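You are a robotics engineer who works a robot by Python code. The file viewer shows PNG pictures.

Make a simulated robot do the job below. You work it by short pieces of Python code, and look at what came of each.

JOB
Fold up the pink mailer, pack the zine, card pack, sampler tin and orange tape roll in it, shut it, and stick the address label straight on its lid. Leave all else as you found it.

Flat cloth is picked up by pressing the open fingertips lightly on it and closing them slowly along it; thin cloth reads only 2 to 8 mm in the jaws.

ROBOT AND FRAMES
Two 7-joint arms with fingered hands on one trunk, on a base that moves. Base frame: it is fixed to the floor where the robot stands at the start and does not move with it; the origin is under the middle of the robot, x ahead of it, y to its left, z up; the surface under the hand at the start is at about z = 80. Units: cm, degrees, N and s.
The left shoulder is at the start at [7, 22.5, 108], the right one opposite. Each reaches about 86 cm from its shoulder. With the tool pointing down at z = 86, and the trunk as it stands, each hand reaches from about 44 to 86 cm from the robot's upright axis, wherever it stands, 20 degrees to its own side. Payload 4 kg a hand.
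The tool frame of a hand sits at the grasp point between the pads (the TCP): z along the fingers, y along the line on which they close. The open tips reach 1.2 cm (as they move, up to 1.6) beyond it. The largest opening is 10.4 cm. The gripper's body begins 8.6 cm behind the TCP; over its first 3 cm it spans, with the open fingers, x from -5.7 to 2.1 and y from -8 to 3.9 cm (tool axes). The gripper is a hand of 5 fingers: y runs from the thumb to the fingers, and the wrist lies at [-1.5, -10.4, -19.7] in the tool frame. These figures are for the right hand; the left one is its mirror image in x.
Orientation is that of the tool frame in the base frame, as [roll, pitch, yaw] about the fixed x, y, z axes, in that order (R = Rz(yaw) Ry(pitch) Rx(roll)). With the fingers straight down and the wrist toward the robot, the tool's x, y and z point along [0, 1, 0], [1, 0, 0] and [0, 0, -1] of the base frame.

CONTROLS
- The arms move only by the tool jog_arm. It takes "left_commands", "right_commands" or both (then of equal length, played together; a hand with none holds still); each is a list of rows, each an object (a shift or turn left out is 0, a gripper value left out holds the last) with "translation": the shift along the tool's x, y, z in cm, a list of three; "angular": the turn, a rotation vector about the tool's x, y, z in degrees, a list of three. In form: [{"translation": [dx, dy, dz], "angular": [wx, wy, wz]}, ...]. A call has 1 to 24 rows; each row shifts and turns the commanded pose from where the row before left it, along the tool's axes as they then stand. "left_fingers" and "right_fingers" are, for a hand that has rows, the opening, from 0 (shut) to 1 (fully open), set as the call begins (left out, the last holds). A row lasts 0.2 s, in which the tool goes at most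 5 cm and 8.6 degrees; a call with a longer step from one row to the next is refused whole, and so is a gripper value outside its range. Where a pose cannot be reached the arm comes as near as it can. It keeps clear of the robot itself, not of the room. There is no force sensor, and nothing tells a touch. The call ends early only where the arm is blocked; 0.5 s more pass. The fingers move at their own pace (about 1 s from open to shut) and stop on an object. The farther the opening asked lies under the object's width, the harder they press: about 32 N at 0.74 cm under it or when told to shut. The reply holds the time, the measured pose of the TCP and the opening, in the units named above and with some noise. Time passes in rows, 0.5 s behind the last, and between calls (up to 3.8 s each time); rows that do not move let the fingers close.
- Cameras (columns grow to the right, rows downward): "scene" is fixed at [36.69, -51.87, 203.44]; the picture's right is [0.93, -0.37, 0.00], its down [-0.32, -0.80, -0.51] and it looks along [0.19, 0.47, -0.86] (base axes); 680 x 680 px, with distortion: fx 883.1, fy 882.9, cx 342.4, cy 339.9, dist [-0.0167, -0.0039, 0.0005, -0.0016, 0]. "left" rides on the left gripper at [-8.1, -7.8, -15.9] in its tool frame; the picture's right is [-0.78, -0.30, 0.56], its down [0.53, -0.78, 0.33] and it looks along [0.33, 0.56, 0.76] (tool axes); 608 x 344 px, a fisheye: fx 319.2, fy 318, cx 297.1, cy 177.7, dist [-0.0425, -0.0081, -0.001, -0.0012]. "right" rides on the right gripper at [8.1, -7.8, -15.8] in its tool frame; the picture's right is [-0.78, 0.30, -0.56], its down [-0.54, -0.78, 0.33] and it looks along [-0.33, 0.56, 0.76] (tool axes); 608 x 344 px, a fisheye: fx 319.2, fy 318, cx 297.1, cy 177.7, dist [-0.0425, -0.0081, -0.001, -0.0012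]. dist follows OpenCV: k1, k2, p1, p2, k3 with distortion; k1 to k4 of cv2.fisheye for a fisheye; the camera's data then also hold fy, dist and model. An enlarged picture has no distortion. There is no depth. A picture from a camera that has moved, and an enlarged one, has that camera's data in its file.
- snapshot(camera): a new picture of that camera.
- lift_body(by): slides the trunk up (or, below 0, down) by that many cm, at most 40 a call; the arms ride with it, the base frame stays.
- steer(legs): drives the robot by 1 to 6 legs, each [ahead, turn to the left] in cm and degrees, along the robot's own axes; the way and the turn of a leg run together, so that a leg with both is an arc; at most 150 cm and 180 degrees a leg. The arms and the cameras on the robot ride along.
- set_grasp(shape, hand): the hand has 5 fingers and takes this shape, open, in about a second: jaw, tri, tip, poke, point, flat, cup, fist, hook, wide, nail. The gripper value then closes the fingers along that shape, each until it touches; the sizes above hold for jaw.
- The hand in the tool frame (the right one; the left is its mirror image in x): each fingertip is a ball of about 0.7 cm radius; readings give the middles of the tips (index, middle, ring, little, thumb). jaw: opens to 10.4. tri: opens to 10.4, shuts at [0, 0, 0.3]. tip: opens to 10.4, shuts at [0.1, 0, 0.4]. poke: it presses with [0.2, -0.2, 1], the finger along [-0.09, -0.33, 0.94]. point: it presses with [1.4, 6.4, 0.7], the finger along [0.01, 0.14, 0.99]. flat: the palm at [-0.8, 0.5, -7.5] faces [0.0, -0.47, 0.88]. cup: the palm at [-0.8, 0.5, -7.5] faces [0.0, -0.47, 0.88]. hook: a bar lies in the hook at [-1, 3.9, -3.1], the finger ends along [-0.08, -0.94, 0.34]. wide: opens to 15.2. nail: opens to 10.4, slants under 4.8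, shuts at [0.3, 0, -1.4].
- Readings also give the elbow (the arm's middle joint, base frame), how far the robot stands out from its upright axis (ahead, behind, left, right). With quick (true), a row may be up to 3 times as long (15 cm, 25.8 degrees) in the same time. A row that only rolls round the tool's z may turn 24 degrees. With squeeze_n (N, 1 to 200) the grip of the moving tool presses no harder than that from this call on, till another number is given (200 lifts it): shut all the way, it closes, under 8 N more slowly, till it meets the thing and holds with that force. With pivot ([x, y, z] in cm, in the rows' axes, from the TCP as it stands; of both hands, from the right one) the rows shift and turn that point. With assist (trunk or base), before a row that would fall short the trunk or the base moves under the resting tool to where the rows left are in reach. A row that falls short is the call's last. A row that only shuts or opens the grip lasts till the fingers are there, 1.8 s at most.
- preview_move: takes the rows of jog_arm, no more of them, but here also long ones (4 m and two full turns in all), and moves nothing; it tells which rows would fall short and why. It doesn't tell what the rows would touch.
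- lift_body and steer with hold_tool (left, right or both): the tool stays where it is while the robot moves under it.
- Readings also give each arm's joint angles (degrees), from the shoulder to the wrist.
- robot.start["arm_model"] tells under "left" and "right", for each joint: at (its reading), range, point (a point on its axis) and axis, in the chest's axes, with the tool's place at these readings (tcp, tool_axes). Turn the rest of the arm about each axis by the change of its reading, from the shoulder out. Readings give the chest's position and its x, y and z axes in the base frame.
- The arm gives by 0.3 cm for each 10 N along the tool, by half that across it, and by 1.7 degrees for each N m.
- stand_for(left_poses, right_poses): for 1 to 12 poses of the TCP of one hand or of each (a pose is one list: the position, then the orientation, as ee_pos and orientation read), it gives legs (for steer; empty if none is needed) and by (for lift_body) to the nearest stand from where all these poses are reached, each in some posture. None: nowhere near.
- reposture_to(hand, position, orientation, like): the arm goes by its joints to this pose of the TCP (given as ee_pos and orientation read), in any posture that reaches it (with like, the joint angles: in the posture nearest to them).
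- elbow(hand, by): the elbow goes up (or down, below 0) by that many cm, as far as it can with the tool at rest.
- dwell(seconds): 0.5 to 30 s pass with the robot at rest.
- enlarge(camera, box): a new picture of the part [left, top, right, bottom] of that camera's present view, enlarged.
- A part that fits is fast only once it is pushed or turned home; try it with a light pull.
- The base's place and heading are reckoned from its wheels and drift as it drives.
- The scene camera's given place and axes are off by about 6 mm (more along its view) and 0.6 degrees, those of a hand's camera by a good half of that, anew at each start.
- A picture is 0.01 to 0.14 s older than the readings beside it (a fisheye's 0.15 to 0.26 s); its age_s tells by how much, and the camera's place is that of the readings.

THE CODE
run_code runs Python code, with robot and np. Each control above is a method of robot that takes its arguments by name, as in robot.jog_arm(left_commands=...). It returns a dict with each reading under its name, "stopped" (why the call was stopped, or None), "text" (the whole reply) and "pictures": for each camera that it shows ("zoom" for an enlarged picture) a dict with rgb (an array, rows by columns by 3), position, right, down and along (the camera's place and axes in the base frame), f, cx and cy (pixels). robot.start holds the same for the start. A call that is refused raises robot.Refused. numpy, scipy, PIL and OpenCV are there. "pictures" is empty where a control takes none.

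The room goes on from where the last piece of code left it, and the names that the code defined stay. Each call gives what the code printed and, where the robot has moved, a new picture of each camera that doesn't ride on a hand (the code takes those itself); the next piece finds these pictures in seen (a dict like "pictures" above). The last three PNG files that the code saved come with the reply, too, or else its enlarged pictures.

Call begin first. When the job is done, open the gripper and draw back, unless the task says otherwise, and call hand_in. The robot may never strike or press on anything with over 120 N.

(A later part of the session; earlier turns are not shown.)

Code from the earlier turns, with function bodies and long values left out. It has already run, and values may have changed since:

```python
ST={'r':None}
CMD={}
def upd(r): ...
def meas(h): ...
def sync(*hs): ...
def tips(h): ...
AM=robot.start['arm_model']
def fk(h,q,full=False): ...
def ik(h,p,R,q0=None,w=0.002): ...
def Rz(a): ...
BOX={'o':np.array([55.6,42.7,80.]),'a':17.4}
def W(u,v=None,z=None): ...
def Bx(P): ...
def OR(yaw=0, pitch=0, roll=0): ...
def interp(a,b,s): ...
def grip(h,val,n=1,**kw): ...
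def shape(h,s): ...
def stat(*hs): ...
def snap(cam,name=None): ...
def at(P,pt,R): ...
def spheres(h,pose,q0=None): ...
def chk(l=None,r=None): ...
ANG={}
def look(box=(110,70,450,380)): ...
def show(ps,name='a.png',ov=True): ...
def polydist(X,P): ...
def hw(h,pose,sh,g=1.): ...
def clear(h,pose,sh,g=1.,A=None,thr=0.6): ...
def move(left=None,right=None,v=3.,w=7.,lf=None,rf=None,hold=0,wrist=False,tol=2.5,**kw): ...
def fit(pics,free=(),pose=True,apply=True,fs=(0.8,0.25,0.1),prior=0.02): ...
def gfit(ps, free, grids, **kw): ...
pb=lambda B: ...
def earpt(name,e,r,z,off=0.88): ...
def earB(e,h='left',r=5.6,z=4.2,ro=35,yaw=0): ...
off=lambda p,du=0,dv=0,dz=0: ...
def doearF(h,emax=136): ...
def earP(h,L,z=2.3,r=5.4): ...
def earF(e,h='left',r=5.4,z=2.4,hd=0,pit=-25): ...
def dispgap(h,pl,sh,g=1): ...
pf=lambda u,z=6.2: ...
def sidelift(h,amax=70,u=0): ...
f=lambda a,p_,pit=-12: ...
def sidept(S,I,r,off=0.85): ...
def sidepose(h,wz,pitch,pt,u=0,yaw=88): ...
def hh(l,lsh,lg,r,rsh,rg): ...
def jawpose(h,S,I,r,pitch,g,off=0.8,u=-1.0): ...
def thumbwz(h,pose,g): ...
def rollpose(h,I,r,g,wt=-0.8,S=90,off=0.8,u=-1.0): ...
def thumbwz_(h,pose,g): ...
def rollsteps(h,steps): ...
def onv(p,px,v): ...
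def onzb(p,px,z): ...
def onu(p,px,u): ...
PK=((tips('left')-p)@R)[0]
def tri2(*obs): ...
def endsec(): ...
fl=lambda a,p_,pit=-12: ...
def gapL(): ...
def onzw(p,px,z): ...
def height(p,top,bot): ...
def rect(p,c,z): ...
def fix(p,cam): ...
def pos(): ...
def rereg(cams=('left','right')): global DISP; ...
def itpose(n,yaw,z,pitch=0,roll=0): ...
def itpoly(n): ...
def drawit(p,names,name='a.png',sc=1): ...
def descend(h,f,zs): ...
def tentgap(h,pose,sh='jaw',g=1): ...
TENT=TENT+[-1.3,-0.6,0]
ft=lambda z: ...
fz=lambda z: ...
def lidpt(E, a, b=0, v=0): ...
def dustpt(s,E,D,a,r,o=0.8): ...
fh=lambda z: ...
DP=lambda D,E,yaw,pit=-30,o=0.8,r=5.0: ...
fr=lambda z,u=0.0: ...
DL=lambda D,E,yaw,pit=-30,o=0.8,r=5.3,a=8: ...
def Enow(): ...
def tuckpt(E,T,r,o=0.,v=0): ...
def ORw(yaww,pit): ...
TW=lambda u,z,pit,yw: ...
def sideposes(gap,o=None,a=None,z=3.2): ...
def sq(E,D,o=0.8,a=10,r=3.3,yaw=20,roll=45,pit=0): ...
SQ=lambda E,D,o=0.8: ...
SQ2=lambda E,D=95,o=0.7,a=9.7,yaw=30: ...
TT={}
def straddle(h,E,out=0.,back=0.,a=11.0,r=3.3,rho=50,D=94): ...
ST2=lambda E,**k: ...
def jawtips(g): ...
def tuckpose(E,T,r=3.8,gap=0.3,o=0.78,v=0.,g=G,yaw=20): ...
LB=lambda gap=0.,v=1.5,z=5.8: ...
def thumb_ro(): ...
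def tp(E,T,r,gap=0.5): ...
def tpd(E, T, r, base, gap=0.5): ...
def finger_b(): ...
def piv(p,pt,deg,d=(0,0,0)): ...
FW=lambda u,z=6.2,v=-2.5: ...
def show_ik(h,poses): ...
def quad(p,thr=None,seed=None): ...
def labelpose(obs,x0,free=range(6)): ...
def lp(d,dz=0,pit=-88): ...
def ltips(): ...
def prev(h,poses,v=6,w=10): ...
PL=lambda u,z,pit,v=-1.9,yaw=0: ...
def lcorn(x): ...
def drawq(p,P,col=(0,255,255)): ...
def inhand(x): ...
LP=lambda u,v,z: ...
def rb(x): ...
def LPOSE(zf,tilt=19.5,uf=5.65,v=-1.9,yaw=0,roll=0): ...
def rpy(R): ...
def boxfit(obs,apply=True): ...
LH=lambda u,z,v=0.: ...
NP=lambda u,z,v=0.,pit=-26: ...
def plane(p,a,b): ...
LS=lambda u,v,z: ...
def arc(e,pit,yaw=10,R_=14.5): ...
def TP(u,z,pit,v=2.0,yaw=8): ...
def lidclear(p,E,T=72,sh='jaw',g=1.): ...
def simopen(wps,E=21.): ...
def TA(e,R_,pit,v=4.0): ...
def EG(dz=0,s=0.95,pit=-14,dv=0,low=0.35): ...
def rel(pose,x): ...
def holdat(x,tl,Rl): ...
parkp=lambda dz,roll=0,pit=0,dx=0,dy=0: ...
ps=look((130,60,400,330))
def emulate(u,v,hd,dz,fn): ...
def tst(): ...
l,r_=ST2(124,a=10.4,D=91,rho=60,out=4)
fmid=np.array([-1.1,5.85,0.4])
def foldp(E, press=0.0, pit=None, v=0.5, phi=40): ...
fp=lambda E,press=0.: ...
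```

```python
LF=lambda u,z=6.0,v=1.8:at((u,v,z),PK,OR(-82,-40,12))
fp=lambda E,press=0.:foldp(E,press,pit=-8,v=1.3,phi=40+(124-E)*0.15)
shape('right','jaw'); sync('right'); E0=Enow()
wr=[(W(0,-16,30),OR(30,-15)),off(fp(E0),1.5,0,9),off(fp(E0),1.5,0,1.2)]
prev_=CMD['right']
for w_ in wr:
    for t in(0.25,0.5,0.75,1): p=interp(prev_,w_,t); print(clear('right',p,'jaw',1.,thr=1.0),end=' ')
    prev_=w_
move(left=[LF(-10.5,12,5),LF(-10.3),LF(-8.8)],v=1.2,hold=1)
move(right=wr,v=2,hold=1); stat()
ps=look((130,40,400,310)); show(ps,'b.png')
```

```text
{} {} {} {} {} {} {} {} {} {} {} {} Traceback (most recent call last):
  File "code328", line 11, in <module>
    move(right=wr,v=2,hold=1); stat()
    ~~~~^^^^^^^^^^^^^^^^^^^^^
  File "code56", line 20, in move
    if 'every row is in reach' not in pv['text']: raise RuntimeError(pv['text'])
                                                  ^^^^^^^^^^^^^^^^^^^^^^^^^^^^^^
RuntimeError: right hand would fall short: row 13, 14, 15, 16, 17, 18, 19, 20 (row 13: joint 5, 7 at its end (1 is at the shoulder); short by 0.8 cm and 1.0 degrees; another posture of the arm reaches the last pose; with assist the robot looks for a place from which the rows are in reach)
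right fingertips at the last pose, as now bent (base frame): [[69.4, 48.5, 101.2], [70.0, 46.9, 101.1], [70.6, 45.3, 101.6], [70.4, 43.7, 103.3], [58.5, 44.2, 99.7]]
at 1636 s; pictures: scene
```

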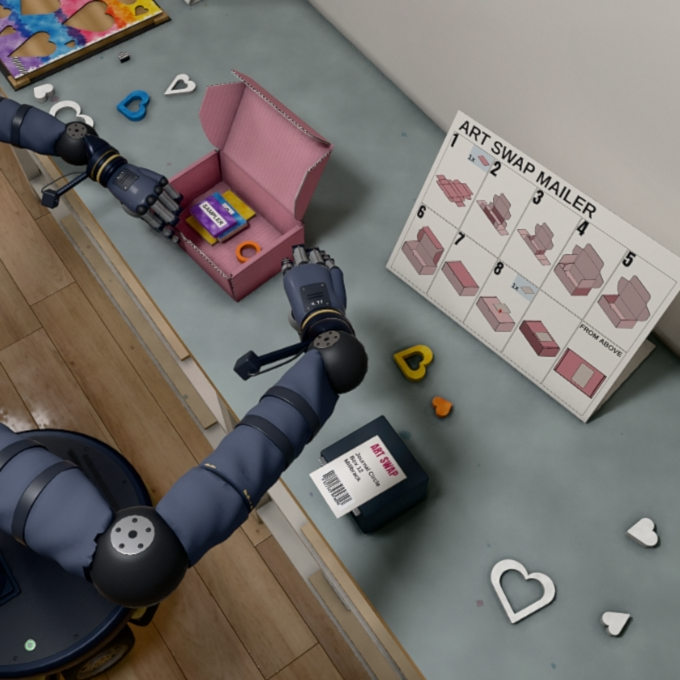

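```python
move(right=[(W(-8,-26,26),OR(45,-35))],v=2); stat('right')
upd(robot.elbow(hand='right',by=-20)); stat('right')
print(prev('right',wr+[fp(E0),fp(95),fp(64)]))
```

```text
right jaw w 10.29 tcp [ -8.14 -26.1   26.15] y [0.58 0.58 0.58] z [ 0.41  0.41 -0.82] q [101.5, 76.6, -108.9, 109.3, -28.9, 21.5, 114.3] elb [-50. -52.  41.]
   idx [ -5.09 -22.09  29.22] mid [ -3.86 -23.22  29.18] thb [-11.53 -29.41  22.55]
right jaw w 10.29 tcp [ -7.97 -26.06  26.08] y [0.58 0.58 0.58] z [ 0.4   0.41 -0.82] q [24.9, 50.9, -6.1, 109.2, -84.8, 56.8, 148.9] elb [-48. -46.  21.]
   idx [ -4.93 -22.05  29.15] mid [ -3.69 -23.18  29.11] thb [-11.36 -29.37  22.48]
right hand would fall short: row 5, 6, 7, 8, 9, 10, 11, 12, 13, 14 (row 5: joint 5, 7 at its end (1 is at the shoulder); short by 4.4 cm and 7.0 degrees; another posture of the arm reaches the last pose; with assist the robot looks for a place from which the rows are in reach)
right fingertips at the last pose, as now bent (base frame): [[53.5, 43.2, 101.9], [54.1, 41.6, 101.8], [54.7, 40.1, 102.2], [54.4, 38.5, 103.9], [42.5, 39.0, 100.3]]
at 1639 s; pictures: scene
```

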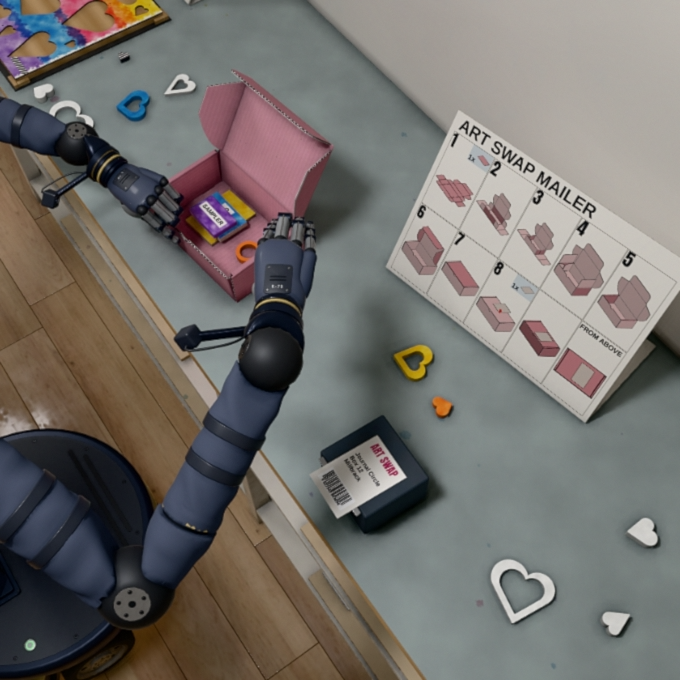

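```python
import inspect
ps=look((110,40,450,380)); show(ps,'a.png',ov=True); s=snap('scene','b.png'); stat(); pos()
```

```text
left poke w 0.0 tcp [-8.77  1.8   6.14] y [-0.03 -0.78  0.63] z [ 0.24 -0.61 -0.75] q [43.7, 48.1, -71.7, 97.3, -33.6, 24.1, 73.6] elb [-30.  46.  23.]
   idx [-8.99  1.51  5.92] mid [-9.13  5.1   9.65] thb [-10.38   4.5    8.9 ]
right jaw w 10.29 tcp [ -7.97 -26.06  26.08] y [0.58 0.58 0.58] z [ 0.4   0.41 -0.82] q [24.9, 50.9, -6.1, 109.2, -84.8, 56.8, 148.9] elb [-48. -46.  21.]
   idx [ -4.93 -22.05  29.15] mid [ -3.69 -23.18  29.11] thb [-11.36 -29.37  22.48]
robot [-4.78, 24.12, 11.5] box-frame [-59.6   3.2] -6.8 chest z 39.47
at 1639 s; pictures: a.png, b.png
```

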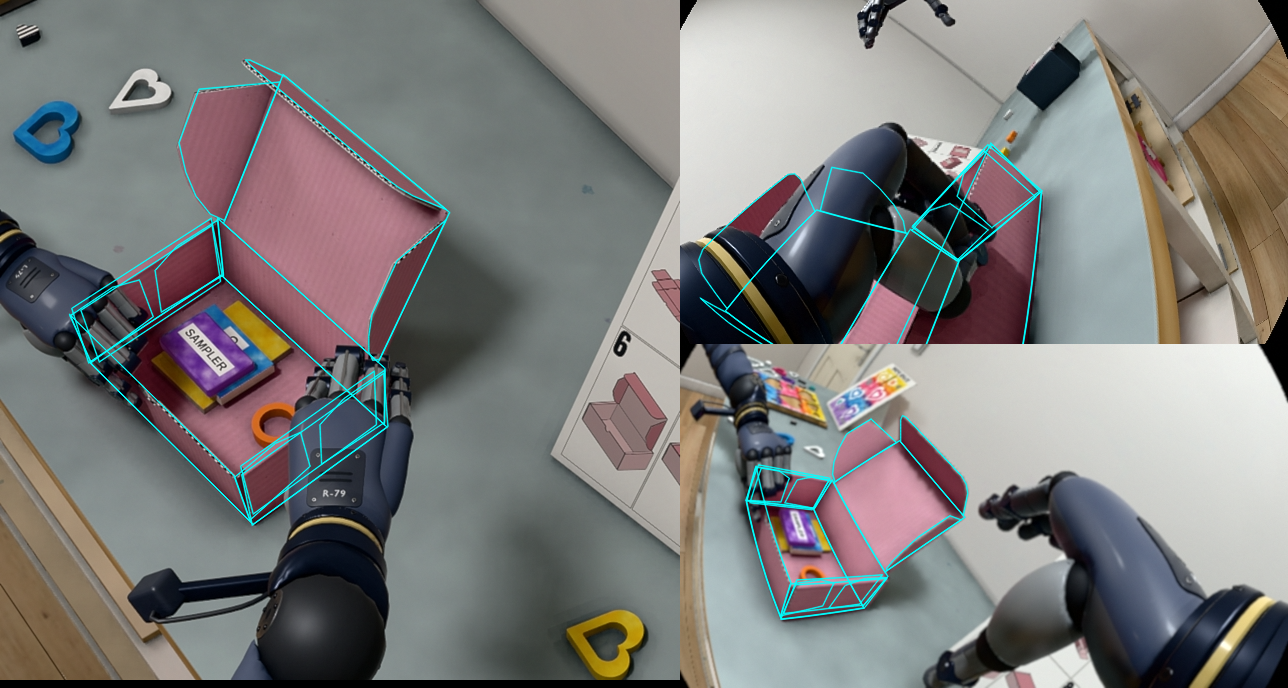

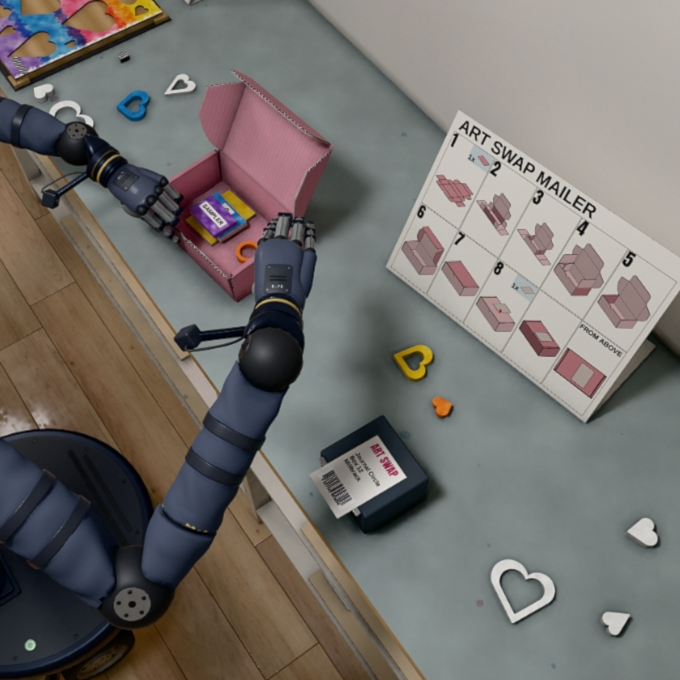

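```python
rg=np.array(AM['right']['range']); print(rg.T)
q0=np.array(ST['r']['right_joint angles'])
for P,R in [((-12,-30,28),OR(10,-45)),((-14,-24,32),OR(10,-45)),((-10,-20,34),OR(10,-35))]:
    q,e=ik('right',W(*P),R,np.array([29,30,2,122,34,-64,8.])); print(P,np.round(q),round(e,2))
    for t in np.linspace(0,1,9):
        p,Rr=fk('right',q0+(q-q0)*t); X,r_,N=hw('right',(p,Rr),'jaw',1)
        print('  ',np.round(Bx(p),1),'low',round(float((X[:,2]-r_).min()),1),tentgap('right',(p,Rr)),clear('right',(p,Rr),'jaw',1,thr=3))
    qq=q
    for p in wr+[fp(124),fp(100),fp(80),fp(64)]:
        qq,e=ik('right',*p,qq); print('     ->',np.round(qq),round(e,2))
```

```text
[[ -66.  -23. -147.    2. -164. -115. -172.]
 [ 170.  147.  147.  144.  164.  115.  172.]]
(-12, -30, 28) [  4.  30.  17. 136.  46. -59.   0.] 0.0
   [ -8.1 -26.2  26.1] low 21.8 (26.9, 'rngT') {}
   [ -8.1 -22.9  33.9] low 28.0 (31.3, 'rngT') {}
   [ -8.5 -23.2  41.1] low 31.4 (34.4, 'thbT') {}
   [ -8.6 -26.6  45.9] low 31.2 (35.7, 'thbT') {}
   [ -8.2 -31.1  47.2] low 31.0 (36.4, 'thbT') {}
   [ -7.5 -34.7  44.7] low 30.8 (36.1, 'thbT') {}
   [ -7.4 -35.8  39.7] low 30.6 (35.7, 'thbT') {}
   [ -8.7 -34.   33.6] low 27.7 (33.8, 'idxT') {}
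   [-12. -30.  28.] low 22.9 (33.0, 'midT') {}
     -> [ 53.  16. -15. 101.  44. -94.  -3.] 0.0
     -> [ 74. -14. -35.  53.  10. -82.  31.] 0.0
     -> [ 66. -13. -38.  55.   7. -76.  33.] 0.0
     -> [ 62. -11. -39.  61.   6. -78.  35.] 0.0
     -> [ 57.  -9. -40.  79.   5. -91.  36.] 0.0
     -> [  53.   -7.  -42.   93.    4. -100.   38.] 0.0
     -> [  48.   -5.  -45.  102.    2. -104.   40.] 0.0
(-14, -24, 32) [ 16.  26.  10. 142.  39. -73.   8.] 2.05
   [ -8.1 -26.2  26.1] low 21.8 (26.9, 'rngT') {}
   [ -7.8 -22.2  35.1] low 29.2 (31.7, 'rngT') {}
   [ -8.4 -22.1  43.4] low 32.6 (34.7, 'thbT') {}
   [ -8.9 -25.1  49.1] low 33.0 (36.7, 'thbT') {}
   [ -8.6 -29.1  50.8] low 33.3 (37.7, 'thbT') {}
   [ -7.8 -32.   48.6] low 33.7 (37.1, 'thbT') {}
   [ -7.4 -32.1  43.7] low 34.0 (36.3, 'thbT') {}
   [ -8.7 -29.3  37.7] low 31.8 (34.7, 'idxT') {}
   [-12.3 -24.8  31.9] low 26.9 (33.6, 'midT') {}
     -> [ 52.  15. -14. 101.  43. -95.  -4.] 0.0
     -> [ 74. -15. -34.  53.   9. -82.  31.] 0.0
     -> [ 65. -13. -37.  55.   6. -76.  33.] 0.0
     -> [ 62. -12. -38.  61.   5. -78.  34.] 0.0
     -> [ 57.  -9. -39.  79.   4. -91.  36.] 0.0
     -> [  52.   -7.  -41.   93.    3. -100.   38.] 0.0
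     -> [  47.   -6.  -44.  102.    1. -104.   39.] 0.0
(-10, -20, 34) [ 36.  26.  -9. 138.  30. -90.  21.] 0.0
   [ -8.1 -26.2  26.1] low 21.8 (26.9, 'rngT') {}
   [ -7.  -21.8  36.1] low 30.1 (31.4, 'rngT') {}
   [ -7.  -21.3  45.3] low 33.8 (33.9, 'thbT') {}
   [ -7.  -23.8  51.5] low 34.8 (36.1, 'thbT') {}
   [ -6.2 -27.1  53.5] low 35.9 (36.8, 'thbT') {}
   [ -4.7 -28.9  51.4] low 37.0 (35.5, 'thbT') {}
   [ -4.1 -27.8  46.3] low 38.0 (33.8, 'thbT') {}
   [ -5.6 -24.2  40.1] low 34.6 (31.8, 'idxT') {}
   [-10. -20.  34.] low 29.7 (31.0, 'midT') {}
     -> [ 53.  18. -17. 101.  46. -92.  -1.] 0.0
     -> [ 75. -14. -37.  53.  12. -82.  32.] 0.0
     -> [ 66. -12. -40.  55.   9. -76.  35.] 0.0
     -> [ 63. -10. -41.  61.   8. -78.  36.] 0.0
     -> [ 58.  -7. -42.  79.   7. -91.  38.] 0.0
     -> [ 54.  -5. -44.  93.   6. -99.  40.] 0.0
     -> [  49.   -4.  -46.  102.    4. -104.   43.] 0.0
at 1639 s; pictures: none, as the robot has not moved
```

```python
R=OR(10,-35); P=W(-10,-22,32)
q,e=ik('right',P,R,np.array([29,30,2,122,34,-64,8.])); print(np.round(q),e)
upd(robot.reposture_to(hand='right',position=P.tolist(),orientation=rpy(R),like=q.tolist())); sync('right'); stat('right'); pos()
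print([np.round(Bx(p[0]),1) for p in wr], Bx(fp(124)[0]))
print(prev('right',wr+[fp(124,-0.5),fp(100),fp(80),fp(64)]))
for p in wr+[fp(124,-0.5)]: print(tentgap('right',p),clear('right',p,'jaw',1,thr=1.5))
```

```text
[ 30.  29.  -5. 138.  33. -85.  18.] 0.00047362968715416044
right jaw w 10.26 tcp [ -9.91 -21.83  31.97] y [0.81 0.14 0.57] z [ 0.56  0.1  -0.82] q [53.7, 66.3, -42.6, 137.8, 35.3, -60.7, 54.7] elb [-46. -51.  32.]
   idx [ -5.11 -20.31  35.03] mid [ -4.75 -21.94  34.99] thb [-14.6  -22.6   28.38]
robot [-4.78, 24.12, 11.5] box-frame [-59.6   3.2] -6.8 chest z 39.34
[array([  0., -16.,  30.]), array([12.7,  2.4, 28.2]), array([12.7,  2.4, 20.4])] [11.06  2.4  19.31]
every row is in reach
right fingertips at the last pose, as now bent (base frame): [[53.5, 43.1, 101.6], [54.1, 41.5, 101.5], [54.7, 40.0, 101.9], [54.6, 38.3, 103.8], [42.6, 38.8, 100.0]]
(19.1, 'rngT') {}
(19.0, 'litT') {}
(18.3, 'litT') {}
(18.6, 'litT') {'L:idx': 0.3, 'L:idxT': 0.3, 'L:mid': 0.9, 'L:midT': 0.3, 'L:rng': 1.1, 'L:rngT': 0.4, 'T:idx': 0.3, 'T:idxT': 0.3, 'T:mid': 0.9, 'T:midT': 0.3, 'T:rng': 1.1, 'T:rngT': 0.4, 'T:litT': 1.2}
at 1643 s; pictures: scene
```

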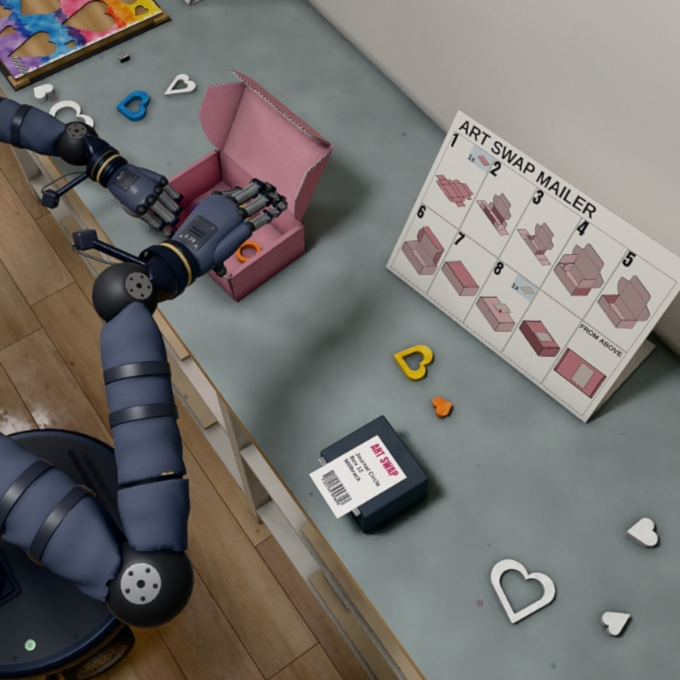

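```python
for p in wr: print(clear('right',p,'jaw',1,thr=1.5), hh(CMD['left'],'poke',0,p,'jaw',1))
move(right=wr,v=3.5); move(right=fp(124,-0.5),v=1)
stat('right'); ps=look((110,40,450,380)); fit(ps,('L','T','Dl','Dr'),pose=False); show(ps); print(Enow(),finger_b())
```

```text
{} 24.8
{} 16.8
{} 12.9
right jaw w 10.26 tcp [11.62  2.24 19.23] y [ 0.99 -0.    0.14] z [ 0.14  0.   -0.99] q [83.1, 0.7, -81.4, 60.1, 42.8, -66.8, 58.2] elb [-22. -22.  36.]
   idx [17.47  2.89 19.69] mid [17.5   1.22 19.62] thb [ 5.76  2.31 18.18]
fit d [0. 0. 0.] {'L': -27.3, 'T': 70.5, 'Dl': 72.2, 'Dr': 72.8} med 0.03
121.27250492529792 (array([15.28, 15.24, 15.65, 16.87,  7.91]), array([ 1.83,  1.9 ,  1.72,  0.29, -7.39]))
at 1647 s; pictures: scene, a.png
```

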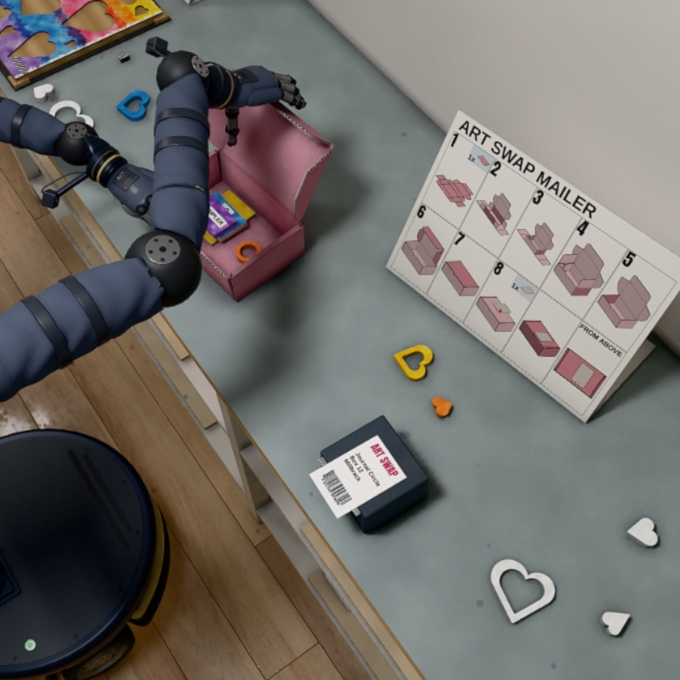

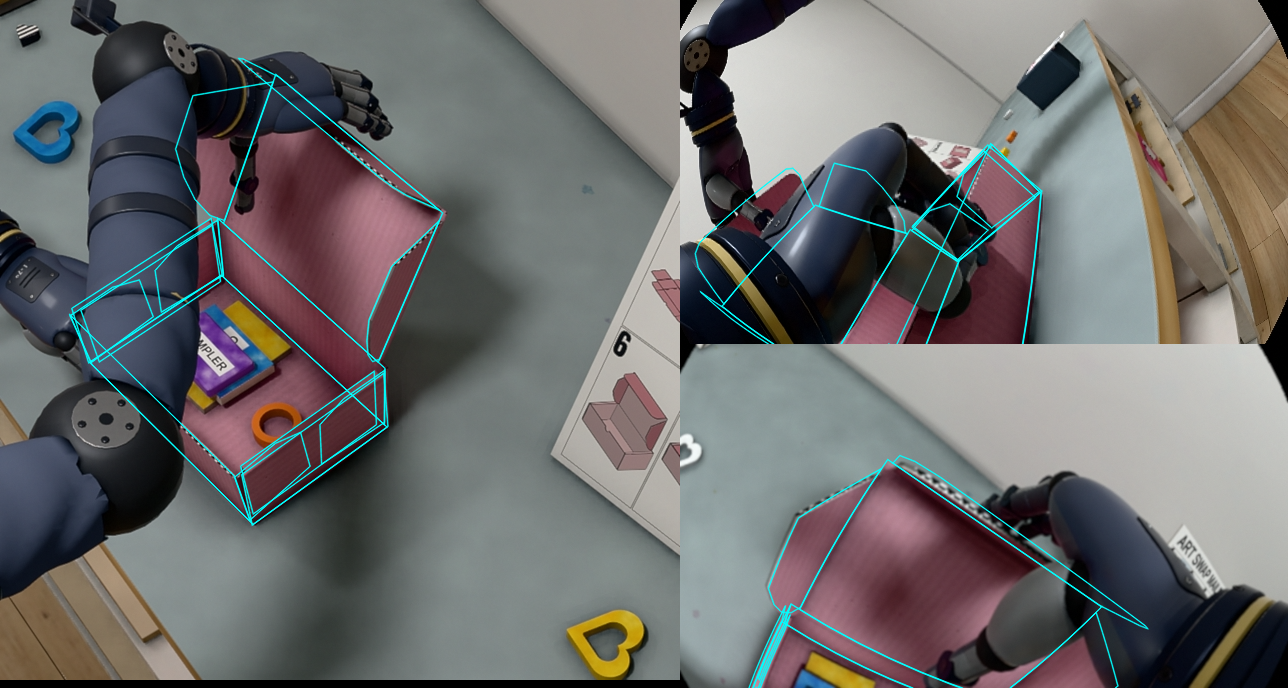

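```python
path=[fp(E,0.1) for E in (121,115,108,101,94)]
for p in path[::2]: print(hh(CMD['left'],'poke',0,p,'jaw',1))
move(right=path,v=1.0)
stat('right'); ps=look((110,40,450,380)); gfit(ps,('L','B'),[np.arange(-12,12,3),[86,89,92]],pose=False); fit(ps,('L','B','T','Dl','Dr')); show(ps); print(Enow(),finger_b())
```

```text
10.5
8.5
6.5
right jaw w 10.32 tcp [ 3.58  2.34 22.13] y [ 0.99 -0.    0.14] z [ 0.14  0.   -0.99] q [84.2, 9.0, -81.1, 84.8, 41.8, -80.0, 69.1] elb [-23. -27.  37.]
   idx [ 9.42  3.   22.6 ] mid [ 9.42  1.27 22.67] thb [-2.28  2.42 21.07]
fit d [0. 0. 0.] {'L': 2.9, 'B': 84.8} med 0.06
fit d [-0.07 -0.02  0.1 ] {'L': 0.5, 'B': 85.9, 'T': 72.8, 'Dl': 71.6, 'Dr': 73.1} med 0.05
93.5304487197654 (array([15.09, 15.16, 15.46, 17.2 , 12.84]), array([  0.59,   0.57,   0.66,  -0.04, -11.  ]))
at 1650 s; pictures: scene, a.png
```

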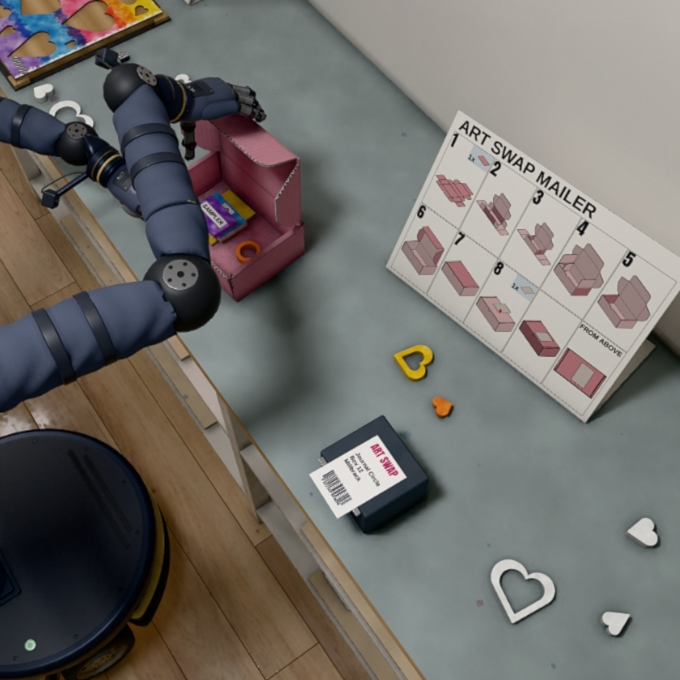

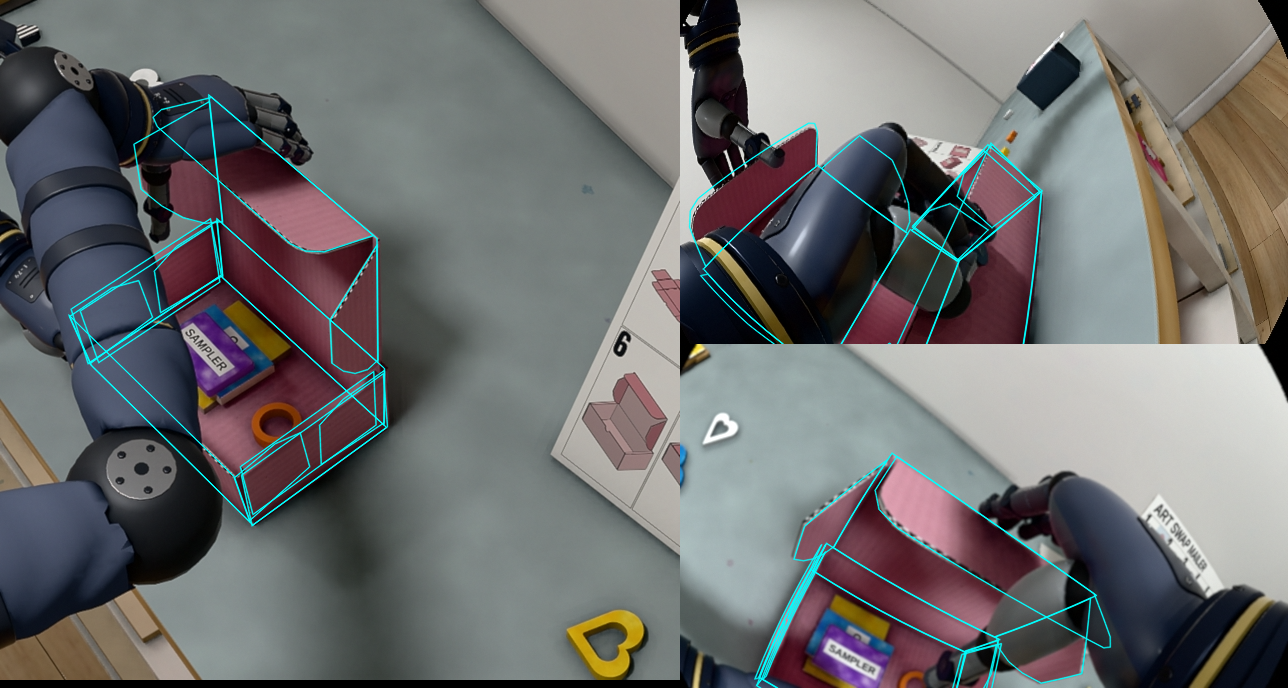

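```python
path=[fp(E,0.15) for E in (88,82,76,70,64)]
for p in path: print(hh(CMD['left'],'poke',0,p,'jaw',1),end=' '); chk(r=p)
assert min(hh(CMD['left'],'poke',0,p,'jaw',1) for p in path)>1.5
move(right=path,v=1.0)
stat('right'); ps=look((110,40,450,380)); gfit(ps,('L',),[np.arange(18,40,3)],pose=False); fit(ps,('L','B','T','Dl','Dr')); show(ps); print(Enow(),finger_b())
```

```text
5.7 gap 11.1 (6, 9) | L [ 44  49 -71  98 -33  24  73] 0.0 low 7.2 | R [ 84   9 -81  88  42 -82  71] 0.0 low 26.7
5.1 gap 10.6 (6, 9) | L [ 44  49 -71  98 -33  24  73] 0.0 low 7.2 | R [ 84  10 -81  92  41 -84  73] 0.0 low 26.6
4.7 gap 10.1 (6, 9) | L [ 44  49 -71  98 -33  24  73] 0.0 low 7.2 | R [ 84  11 -82  96  41 -86  75] 0.0 low 26.3
4.5 gap 9.5 (6, 9) | L [ 44  49 -71  98 -33  24  73] 0.0 low 7.2 | R [ 83  12 -82  99  40 -88  77] 0.0 low 25.9
4.2 gap 9.0 (6, 9) | L [ 44  49 -71  98 -33  24  73] 0.0 low 7.2 | R [ 82  13 -82 102  39 -89  79] 0.0 low 25.3
right off by [ 0.12 -0.21  0.61] 1.2
right jaw w 10.17 tcp [-3.96  2.19 21.48] y [ 0.99 -0.    0.16] z [ 0.16  0.   -0.99] q [82.3, 13.5, -82.4, 103.2, 38.4, -89.0, 79.2] elb [-24. -30.  35.]
   idx [ 2.03  2.83 22.25] mid [ 2.66  1.1  22.35] thb [-9.8   2.25 20.31]
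fit d [0. 0. 0.] {'L': 23.1} med 0.23
fit d [-0.18  0.22 -0.92] {'L': 25.3, 'B': 83.6, 'T': 89.7, 'Dl': 71.8, 'Dr': 75.1} med 0.06
71.09909213759033 (array([15.89, 15.77, 16.07, 17.94, 17.88]), array([ -1.04,  -0.38,  -0.98,  -0.97, -12.84]))
at 1652 s; pictures: scene, a.png
```

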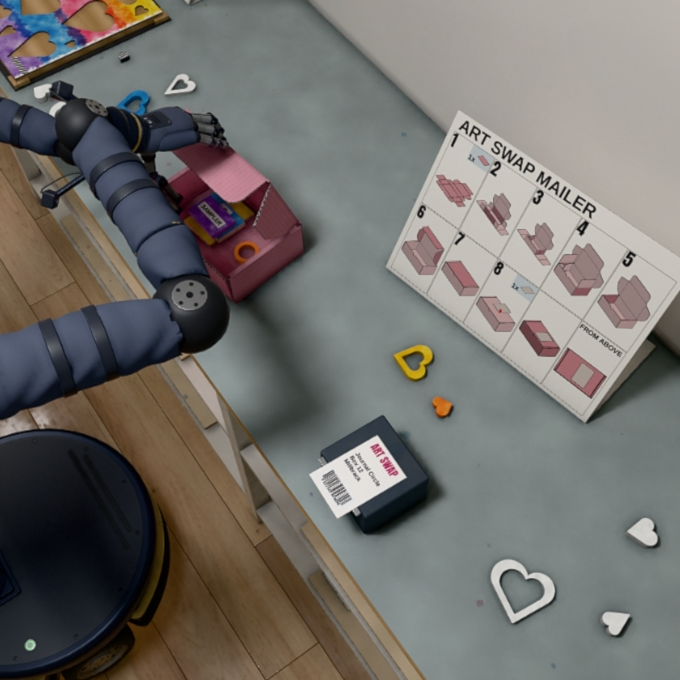

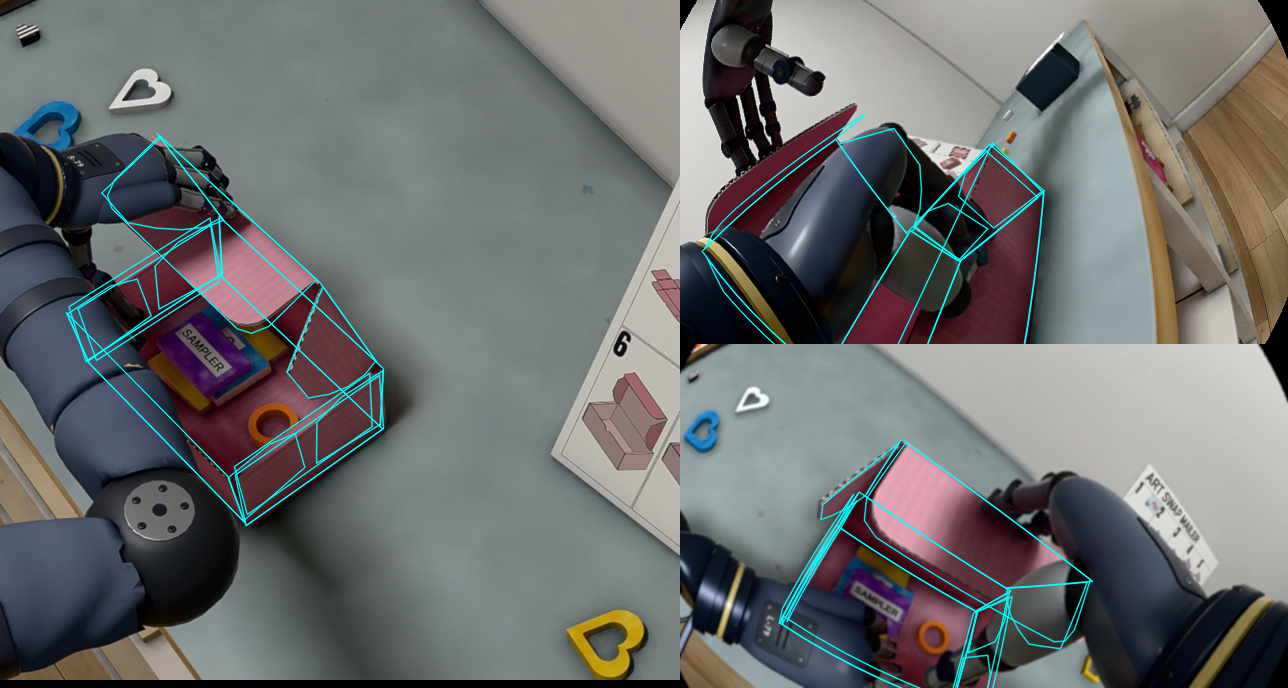

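```python
p=CMD['right']
move(right=[off(p,0.8,0,1.0),off(p,3,0,2.5),off(p,7,0,4.0),off(p,7,-3,8.0)],v=1.5)
stat('right'); ps=look((110,40,450,380)); gfit(ps,('L','T'),[np.arange(-20,25,3),[70,80,90]],pose=False); fit(ps,('L','B','T','Dl','Dr')); show(ps); print(Enow(),finger_b())
```

```text
right jaw w 10.16 tcp [ 2.82 -0.9  28.89] y [0.99 0.02 0.14] z [ 0.14  0.   -0.99] q [89.3, 13.4, -75.8, 88.5, 48.0, -84.8, 64.5] elb [-23. -30.  39.]
   idx [ 8.67 -0.22 29.52] mid [ 8.69 -1.93 29.31] thb [-3.05 -0.94 27.84]
fit d [0. 0. 0.] {'L': 6.5, 'T': 83.8} med 0.12
fit d [ 0.15 -0.14 -0.34] {'L': -0.6, 'B': 89.0, 'T': 84.0, 'Dl': 73.2, 'Dr': 72.2} med 0.05
91.67843464464522 (array([21.94, 21.73, 22.16, 23.92, 19.92]), array([  0.29,   0.33,   0.44,  -0.16, -11.37]))
at 1656 s; pictures: scene, a.png
```

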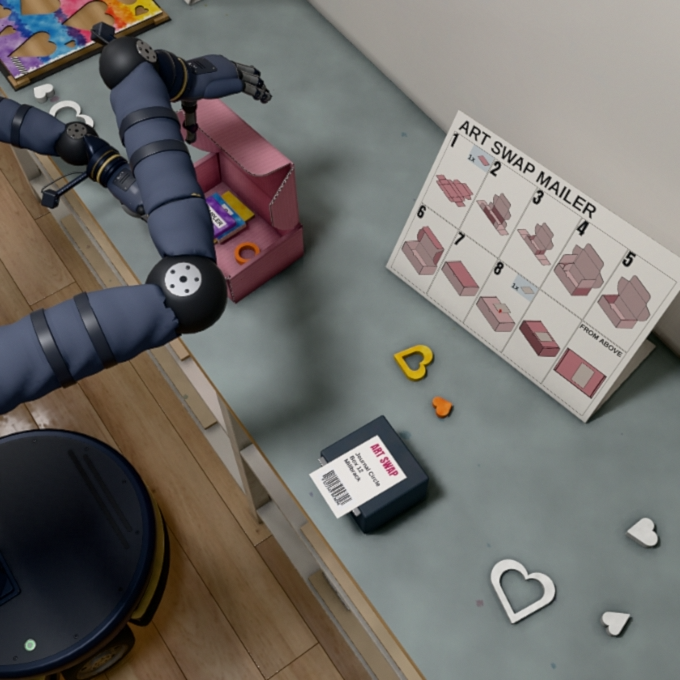

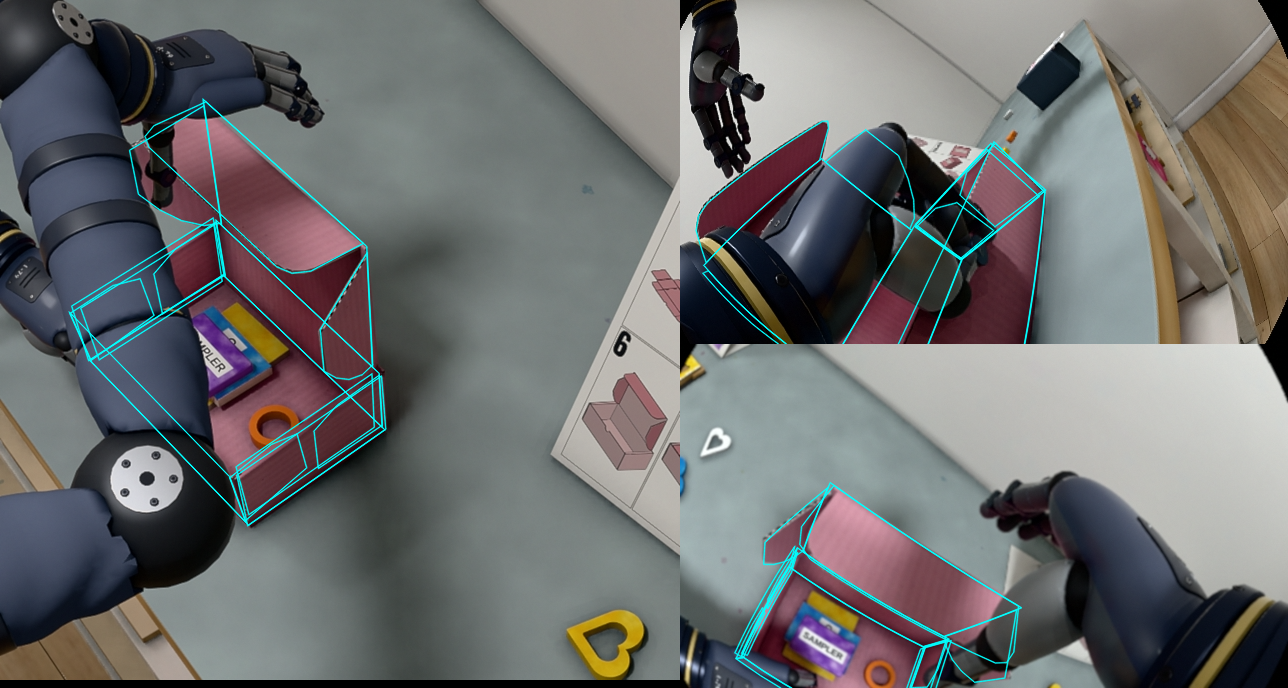

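```python
import linecache
keys=sorted([k for k in linecache.cache if 'code' in k and k.replace('code','').strip('<>').isdigit()],key=lambda k:int(k.replace('code','').strip('<>')))
src={int(k.replace('code','').strip('<>')):''.join(linecache.cache[k][2]) for k in keys}
E0=Enow(); print(E0,ANG)
cl,cr=CMD['left'],CMD['right']
S7=ST2(E0,out=9,back=0.5)
for h,p in zip(('left','right'),S7): print(h,np.round(Bx(p[0]),1),np.round(Rz(-BOX['a'])@p[1],2).tolist(),tentgap(h,p,'tip',1))
lw=[off(cl,-1.5,0,0.3),off(cl,-2.5,3,5),off(cl,-3,14,12)]
for p in lw: print(clear('left',p,'poke',0,thr=1.2))
rw=[off(cr,-5,-12,3),off(cr,-9,-20,1)]
for p in rw: print(clear('right',p,'jaw',1,thr=2),tentgap('right',p))
move(right=rw,v=2.5)
move(left=lw[:1],v=0.7); move(left=lw[1:],v=2); stat(); pos()
```

```text
91.67843464464522 {'F': np.float64(85.37299975550113), 'Dl': np.float64(73.24932013194629), 'B': np.float64(88.97047290467347), 'L': np.float64(-0.648907549318698), 'Fl': np.float64(89.9311298407164), 'Fr': np.float64(93.84824339351103), 'T': np.float64(84.00671240221119), 'Bl': 90, 'Br': np.float64(90.23074322998846), 'Sr': 90, 'Ir': 180, 'Sl': 90, 'Il': 180, 'Dr': np.float64(72.16838224264717)}
left [ 7.3 18.8 18.9] [[0.41, 0.84, -0.37], [0.64, -0.55, -0.54], [-0.65, -0.01, -0.76]] (36.4, 'idxT')
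right [  7.2 -18.9  18.9] [[-0.38, 0.86, -0.35], [0.65, 0.51, 0.56], [0.65, -0.02, -0.76]] (8.4, 'lit')
{}
{}
{}
{} (21.9, 'rngT')
{} (24.4, 'midT')
left poke w 0.0 tcp [-11.8   15.72  18.24] y [-0.02 -0.78  0.63] z [ 0.26 -0.61 -0.75] q [46.6, 76.6, -63.1, 112.4, -21.8, 37.0, 76.8] elb [-40.  55.  33.]
   idx [-12.01  15.42  18.02] mid [-12.22  19.01  21.74] thb [-13.46  18.4   20.99]
right jaw w 10.16 tcp [ -6.11 -20.8   29.84] y [0.99 0.02 0.14] z [ 0.14  0.   -0.99] q [86.6, 51.0, -68.6, 117.6, 58.9, -82.9, 56.5] elb [-35. -48.  38.]
   idx [ -0.26 -20.09  30.47] mid [ -0.23 -21.8   30.26] thb [-11.97 -20.88  28.79]
robot [-4.78, 24.12, 11.5] box-frame [-59.6   1.9] -5.7 chest z 38.91
at 1662 s; pictures: scene
```

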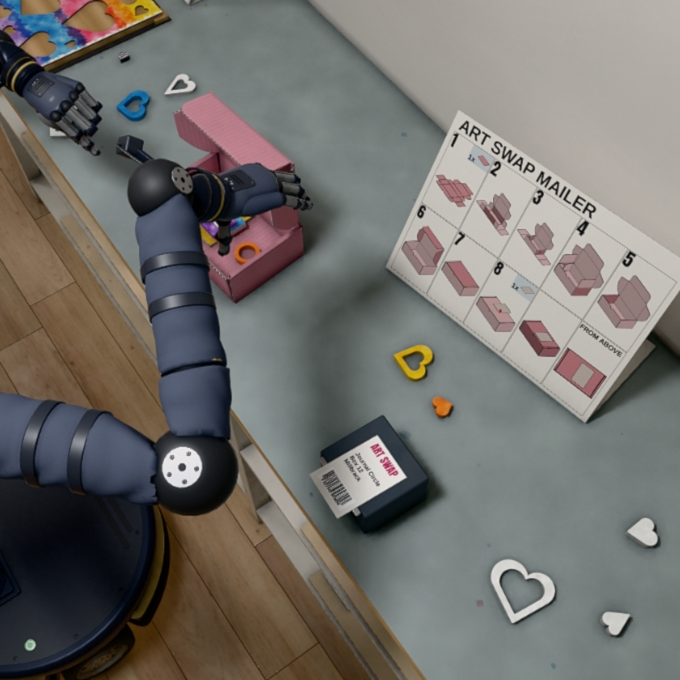

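```python
move(left=[off(CMD['left'],0,8,2)],v=2.5)
upd(robot.lift_body(by=4.5)); sync()
upd(robot.steer(legs=[[7,0]])); sync(); stat(); pos()
shape('left','tip'); shape('right','tip'); grip('left',0.33,4,squeeze_n=200); grip('right',0.33,4,squeeze_n=200); sync()
for h in ('left','right'):
    p,R=meas(h); t=(tips(h)-p)@R; print(np.round(t[[0,4]],2).tolist(),np.round(TT[h],2).tolist())
S9=ST2(E0,out=9,back=0.5)
Lw=off(S9[0],-4,2,4); Rw_=off(S9[1],-4,-2,4)
print(prev('left',[Lw,S9[0]])); print(prev('right',[Rw_,S9[1]]))
for h,w_ in (('left',Lw),('right',Rw_)):
    for t in (0.25,0.5,0.75,1): p=interp(CMD[h],w_,t); print(h,clear(h,p,'tip',0.33,thr=2),tentgap(h,p,'tip',0.33))
```

```text
left poke w 0.0 tcp [-4.59 22.83 24.81] y [-0.02 -0.78  0.63] z [ 0.25 -0.61 -0.75] q [47.1, 84.8, -62.1, 105.8, -13.4, 50.3, 71.0] elb [-36.  55.  41.]
   idx [-4.81 22.53 24.59] mid [-5.   26.12 28.31] thb [-6.25 25.51 27.56]
right jaw w 10.16 tcp [  0.77 -21.66  34.63] y [0.99 0.02 0.14] z [ 0.14  0.   -0.99] q [87.1, 51.0, -68.8, 117.6, 59.2, -83.0, 56.5] elb [-28. -48.  43.]
   idx [  6.63 -20.95  35.26] mid [  6.65 -22.65  35.05] thb [ -5.09 -21.74  33.58]
robot [2.11, 25.44, 11.4] box-frame [-52.6   1.1] -5.8 chest z 43.370000000000005
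[[-0.03, 2.38, 0.41], [-0.07, -2.44, 0.23]] [[0.02, 2.42, 0.41], [-0.01, -2.55, 0.34]]
[[-0.02, 2.32, 0.37], [0.01, -2.52, 0.31]] [[-0.02, 2.44, 0.38], [-0.03, -2.42, 0.31]]
every row is in reach
left fingertips at the last pose, as now bent (base frame): [[56.4, 59.0, 98.5], [54.9, 63.6, 101.9], [55.1, 65.5, 101.5], [55.3, 66.7, 101.2], [51.7, 60.4, 98.7]]
every row is in reach
right fingertips at the last pose, as now bent (base frame): [[66.6, 25.9, 98.6], [67.8, 21.2, 101.9], [68.9, 19.8, 101.5], [69.8, 18.8, 101.2], [63.4, 22.2, 98.8]]
left {} (47.1, 'idxT')
left {} (45.4, 'idxT')
left {} (43.9, 'idx')
left {} (42.6, 'idx')
right {} (20.7, 'idx')
right {} (18.6, 'lit')
right {} (16.1, 'lit')
right {} (13.8, 'lit')
at 1672 s; pictures: scene
```

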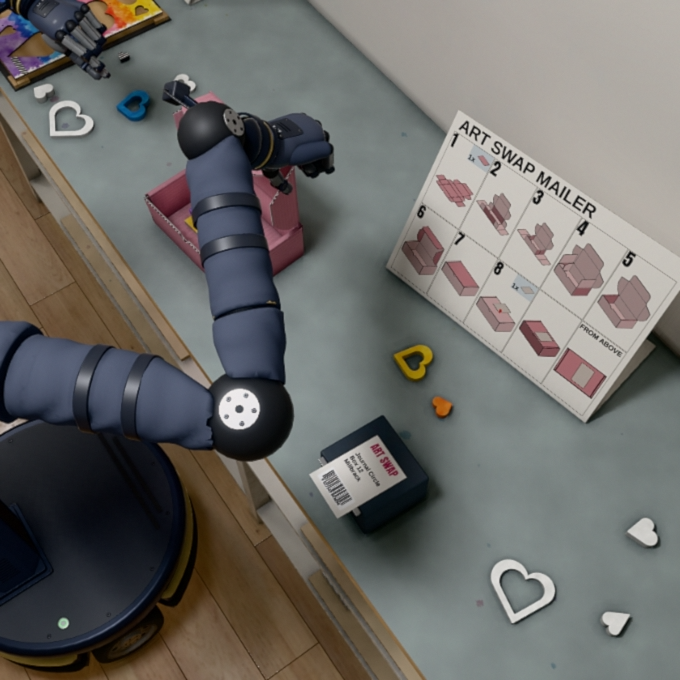

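```python
print(np.round(TENT,1), np.round(Bx(TENT),1) if TENT[:,2].min()>50 else '')
for p in (Rw_,S9[1],ST2(E0,out=2.2,back=0.4)[1]):
    s_,q,e=spheres('right',p); print(round(float((polydist(Bx(s_[:,:3]),TENT)-s_[:,3]).min()),1),np.round(q))
move(left=[Lw],right=[Rw_],v=2.5,w=6,hold=1); stat()
ps=look((130,60,400,330)); fit(ps,('L','B','T','Dl','Dr','F')); show(ps); print(BOX,Enow())
```

```text
[[ 16.  -21.6   0. ]
 [ 23.8 -63.    0. ]
 [ 32.9 -61.3  26.8]
 [ 25.2 -19.9  26.8]] 
14.4 [ 56.  42. -44.  78. 104. -74.  -1.]
9.0 [ 57.  33. -44.  65. 100. -74.  -8.]
8.5 [ 57.  29. -48.  70.  96. -68.   0.]
left tip w 3.42 tcp [ 3.2  20.58 22.72] y [ 0.84 -0.55 -0.01] z [-0.37 -0.54 -0.76] q [71.0, 66.5, -76.1, 89.3, -52.3, 54.3, 172.5] elb [-26.  51.  39.]
   idx [ 5.02 19.04 22.4 ] mid [ 4.96 23.87 25.78] thb [ 1.04 21.75 22.62]
right tip w 3.72 tcp [  3.38 -20.88  22.91] y [ 0.86  0.51 -0.02] z [-0.34  0.56 -0.76] q [63.6, 46.5, -58.6, 77.9, 113.4, -66.4, -3.5] elb [-28. -47.  34.]
   idx [  5.26 -19.5   22.58] mid [  5.01 -24.29  25.87] thb [  1.1  -21.98  22.72]
fit d [-0.17 -0.19  0.78] {'L': 3.1, 'B': 86.5, 'T': 81.3, 'Dl': 68.5, 'Dr': 74.3, 'F': 86.1} med 0.05
{'o': array([52.59, 39.65, 80.03]), 'a': np.float64(17.943972702869743)} 90.37983821523255
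at 1676 s; pictures: scene, a.png
```

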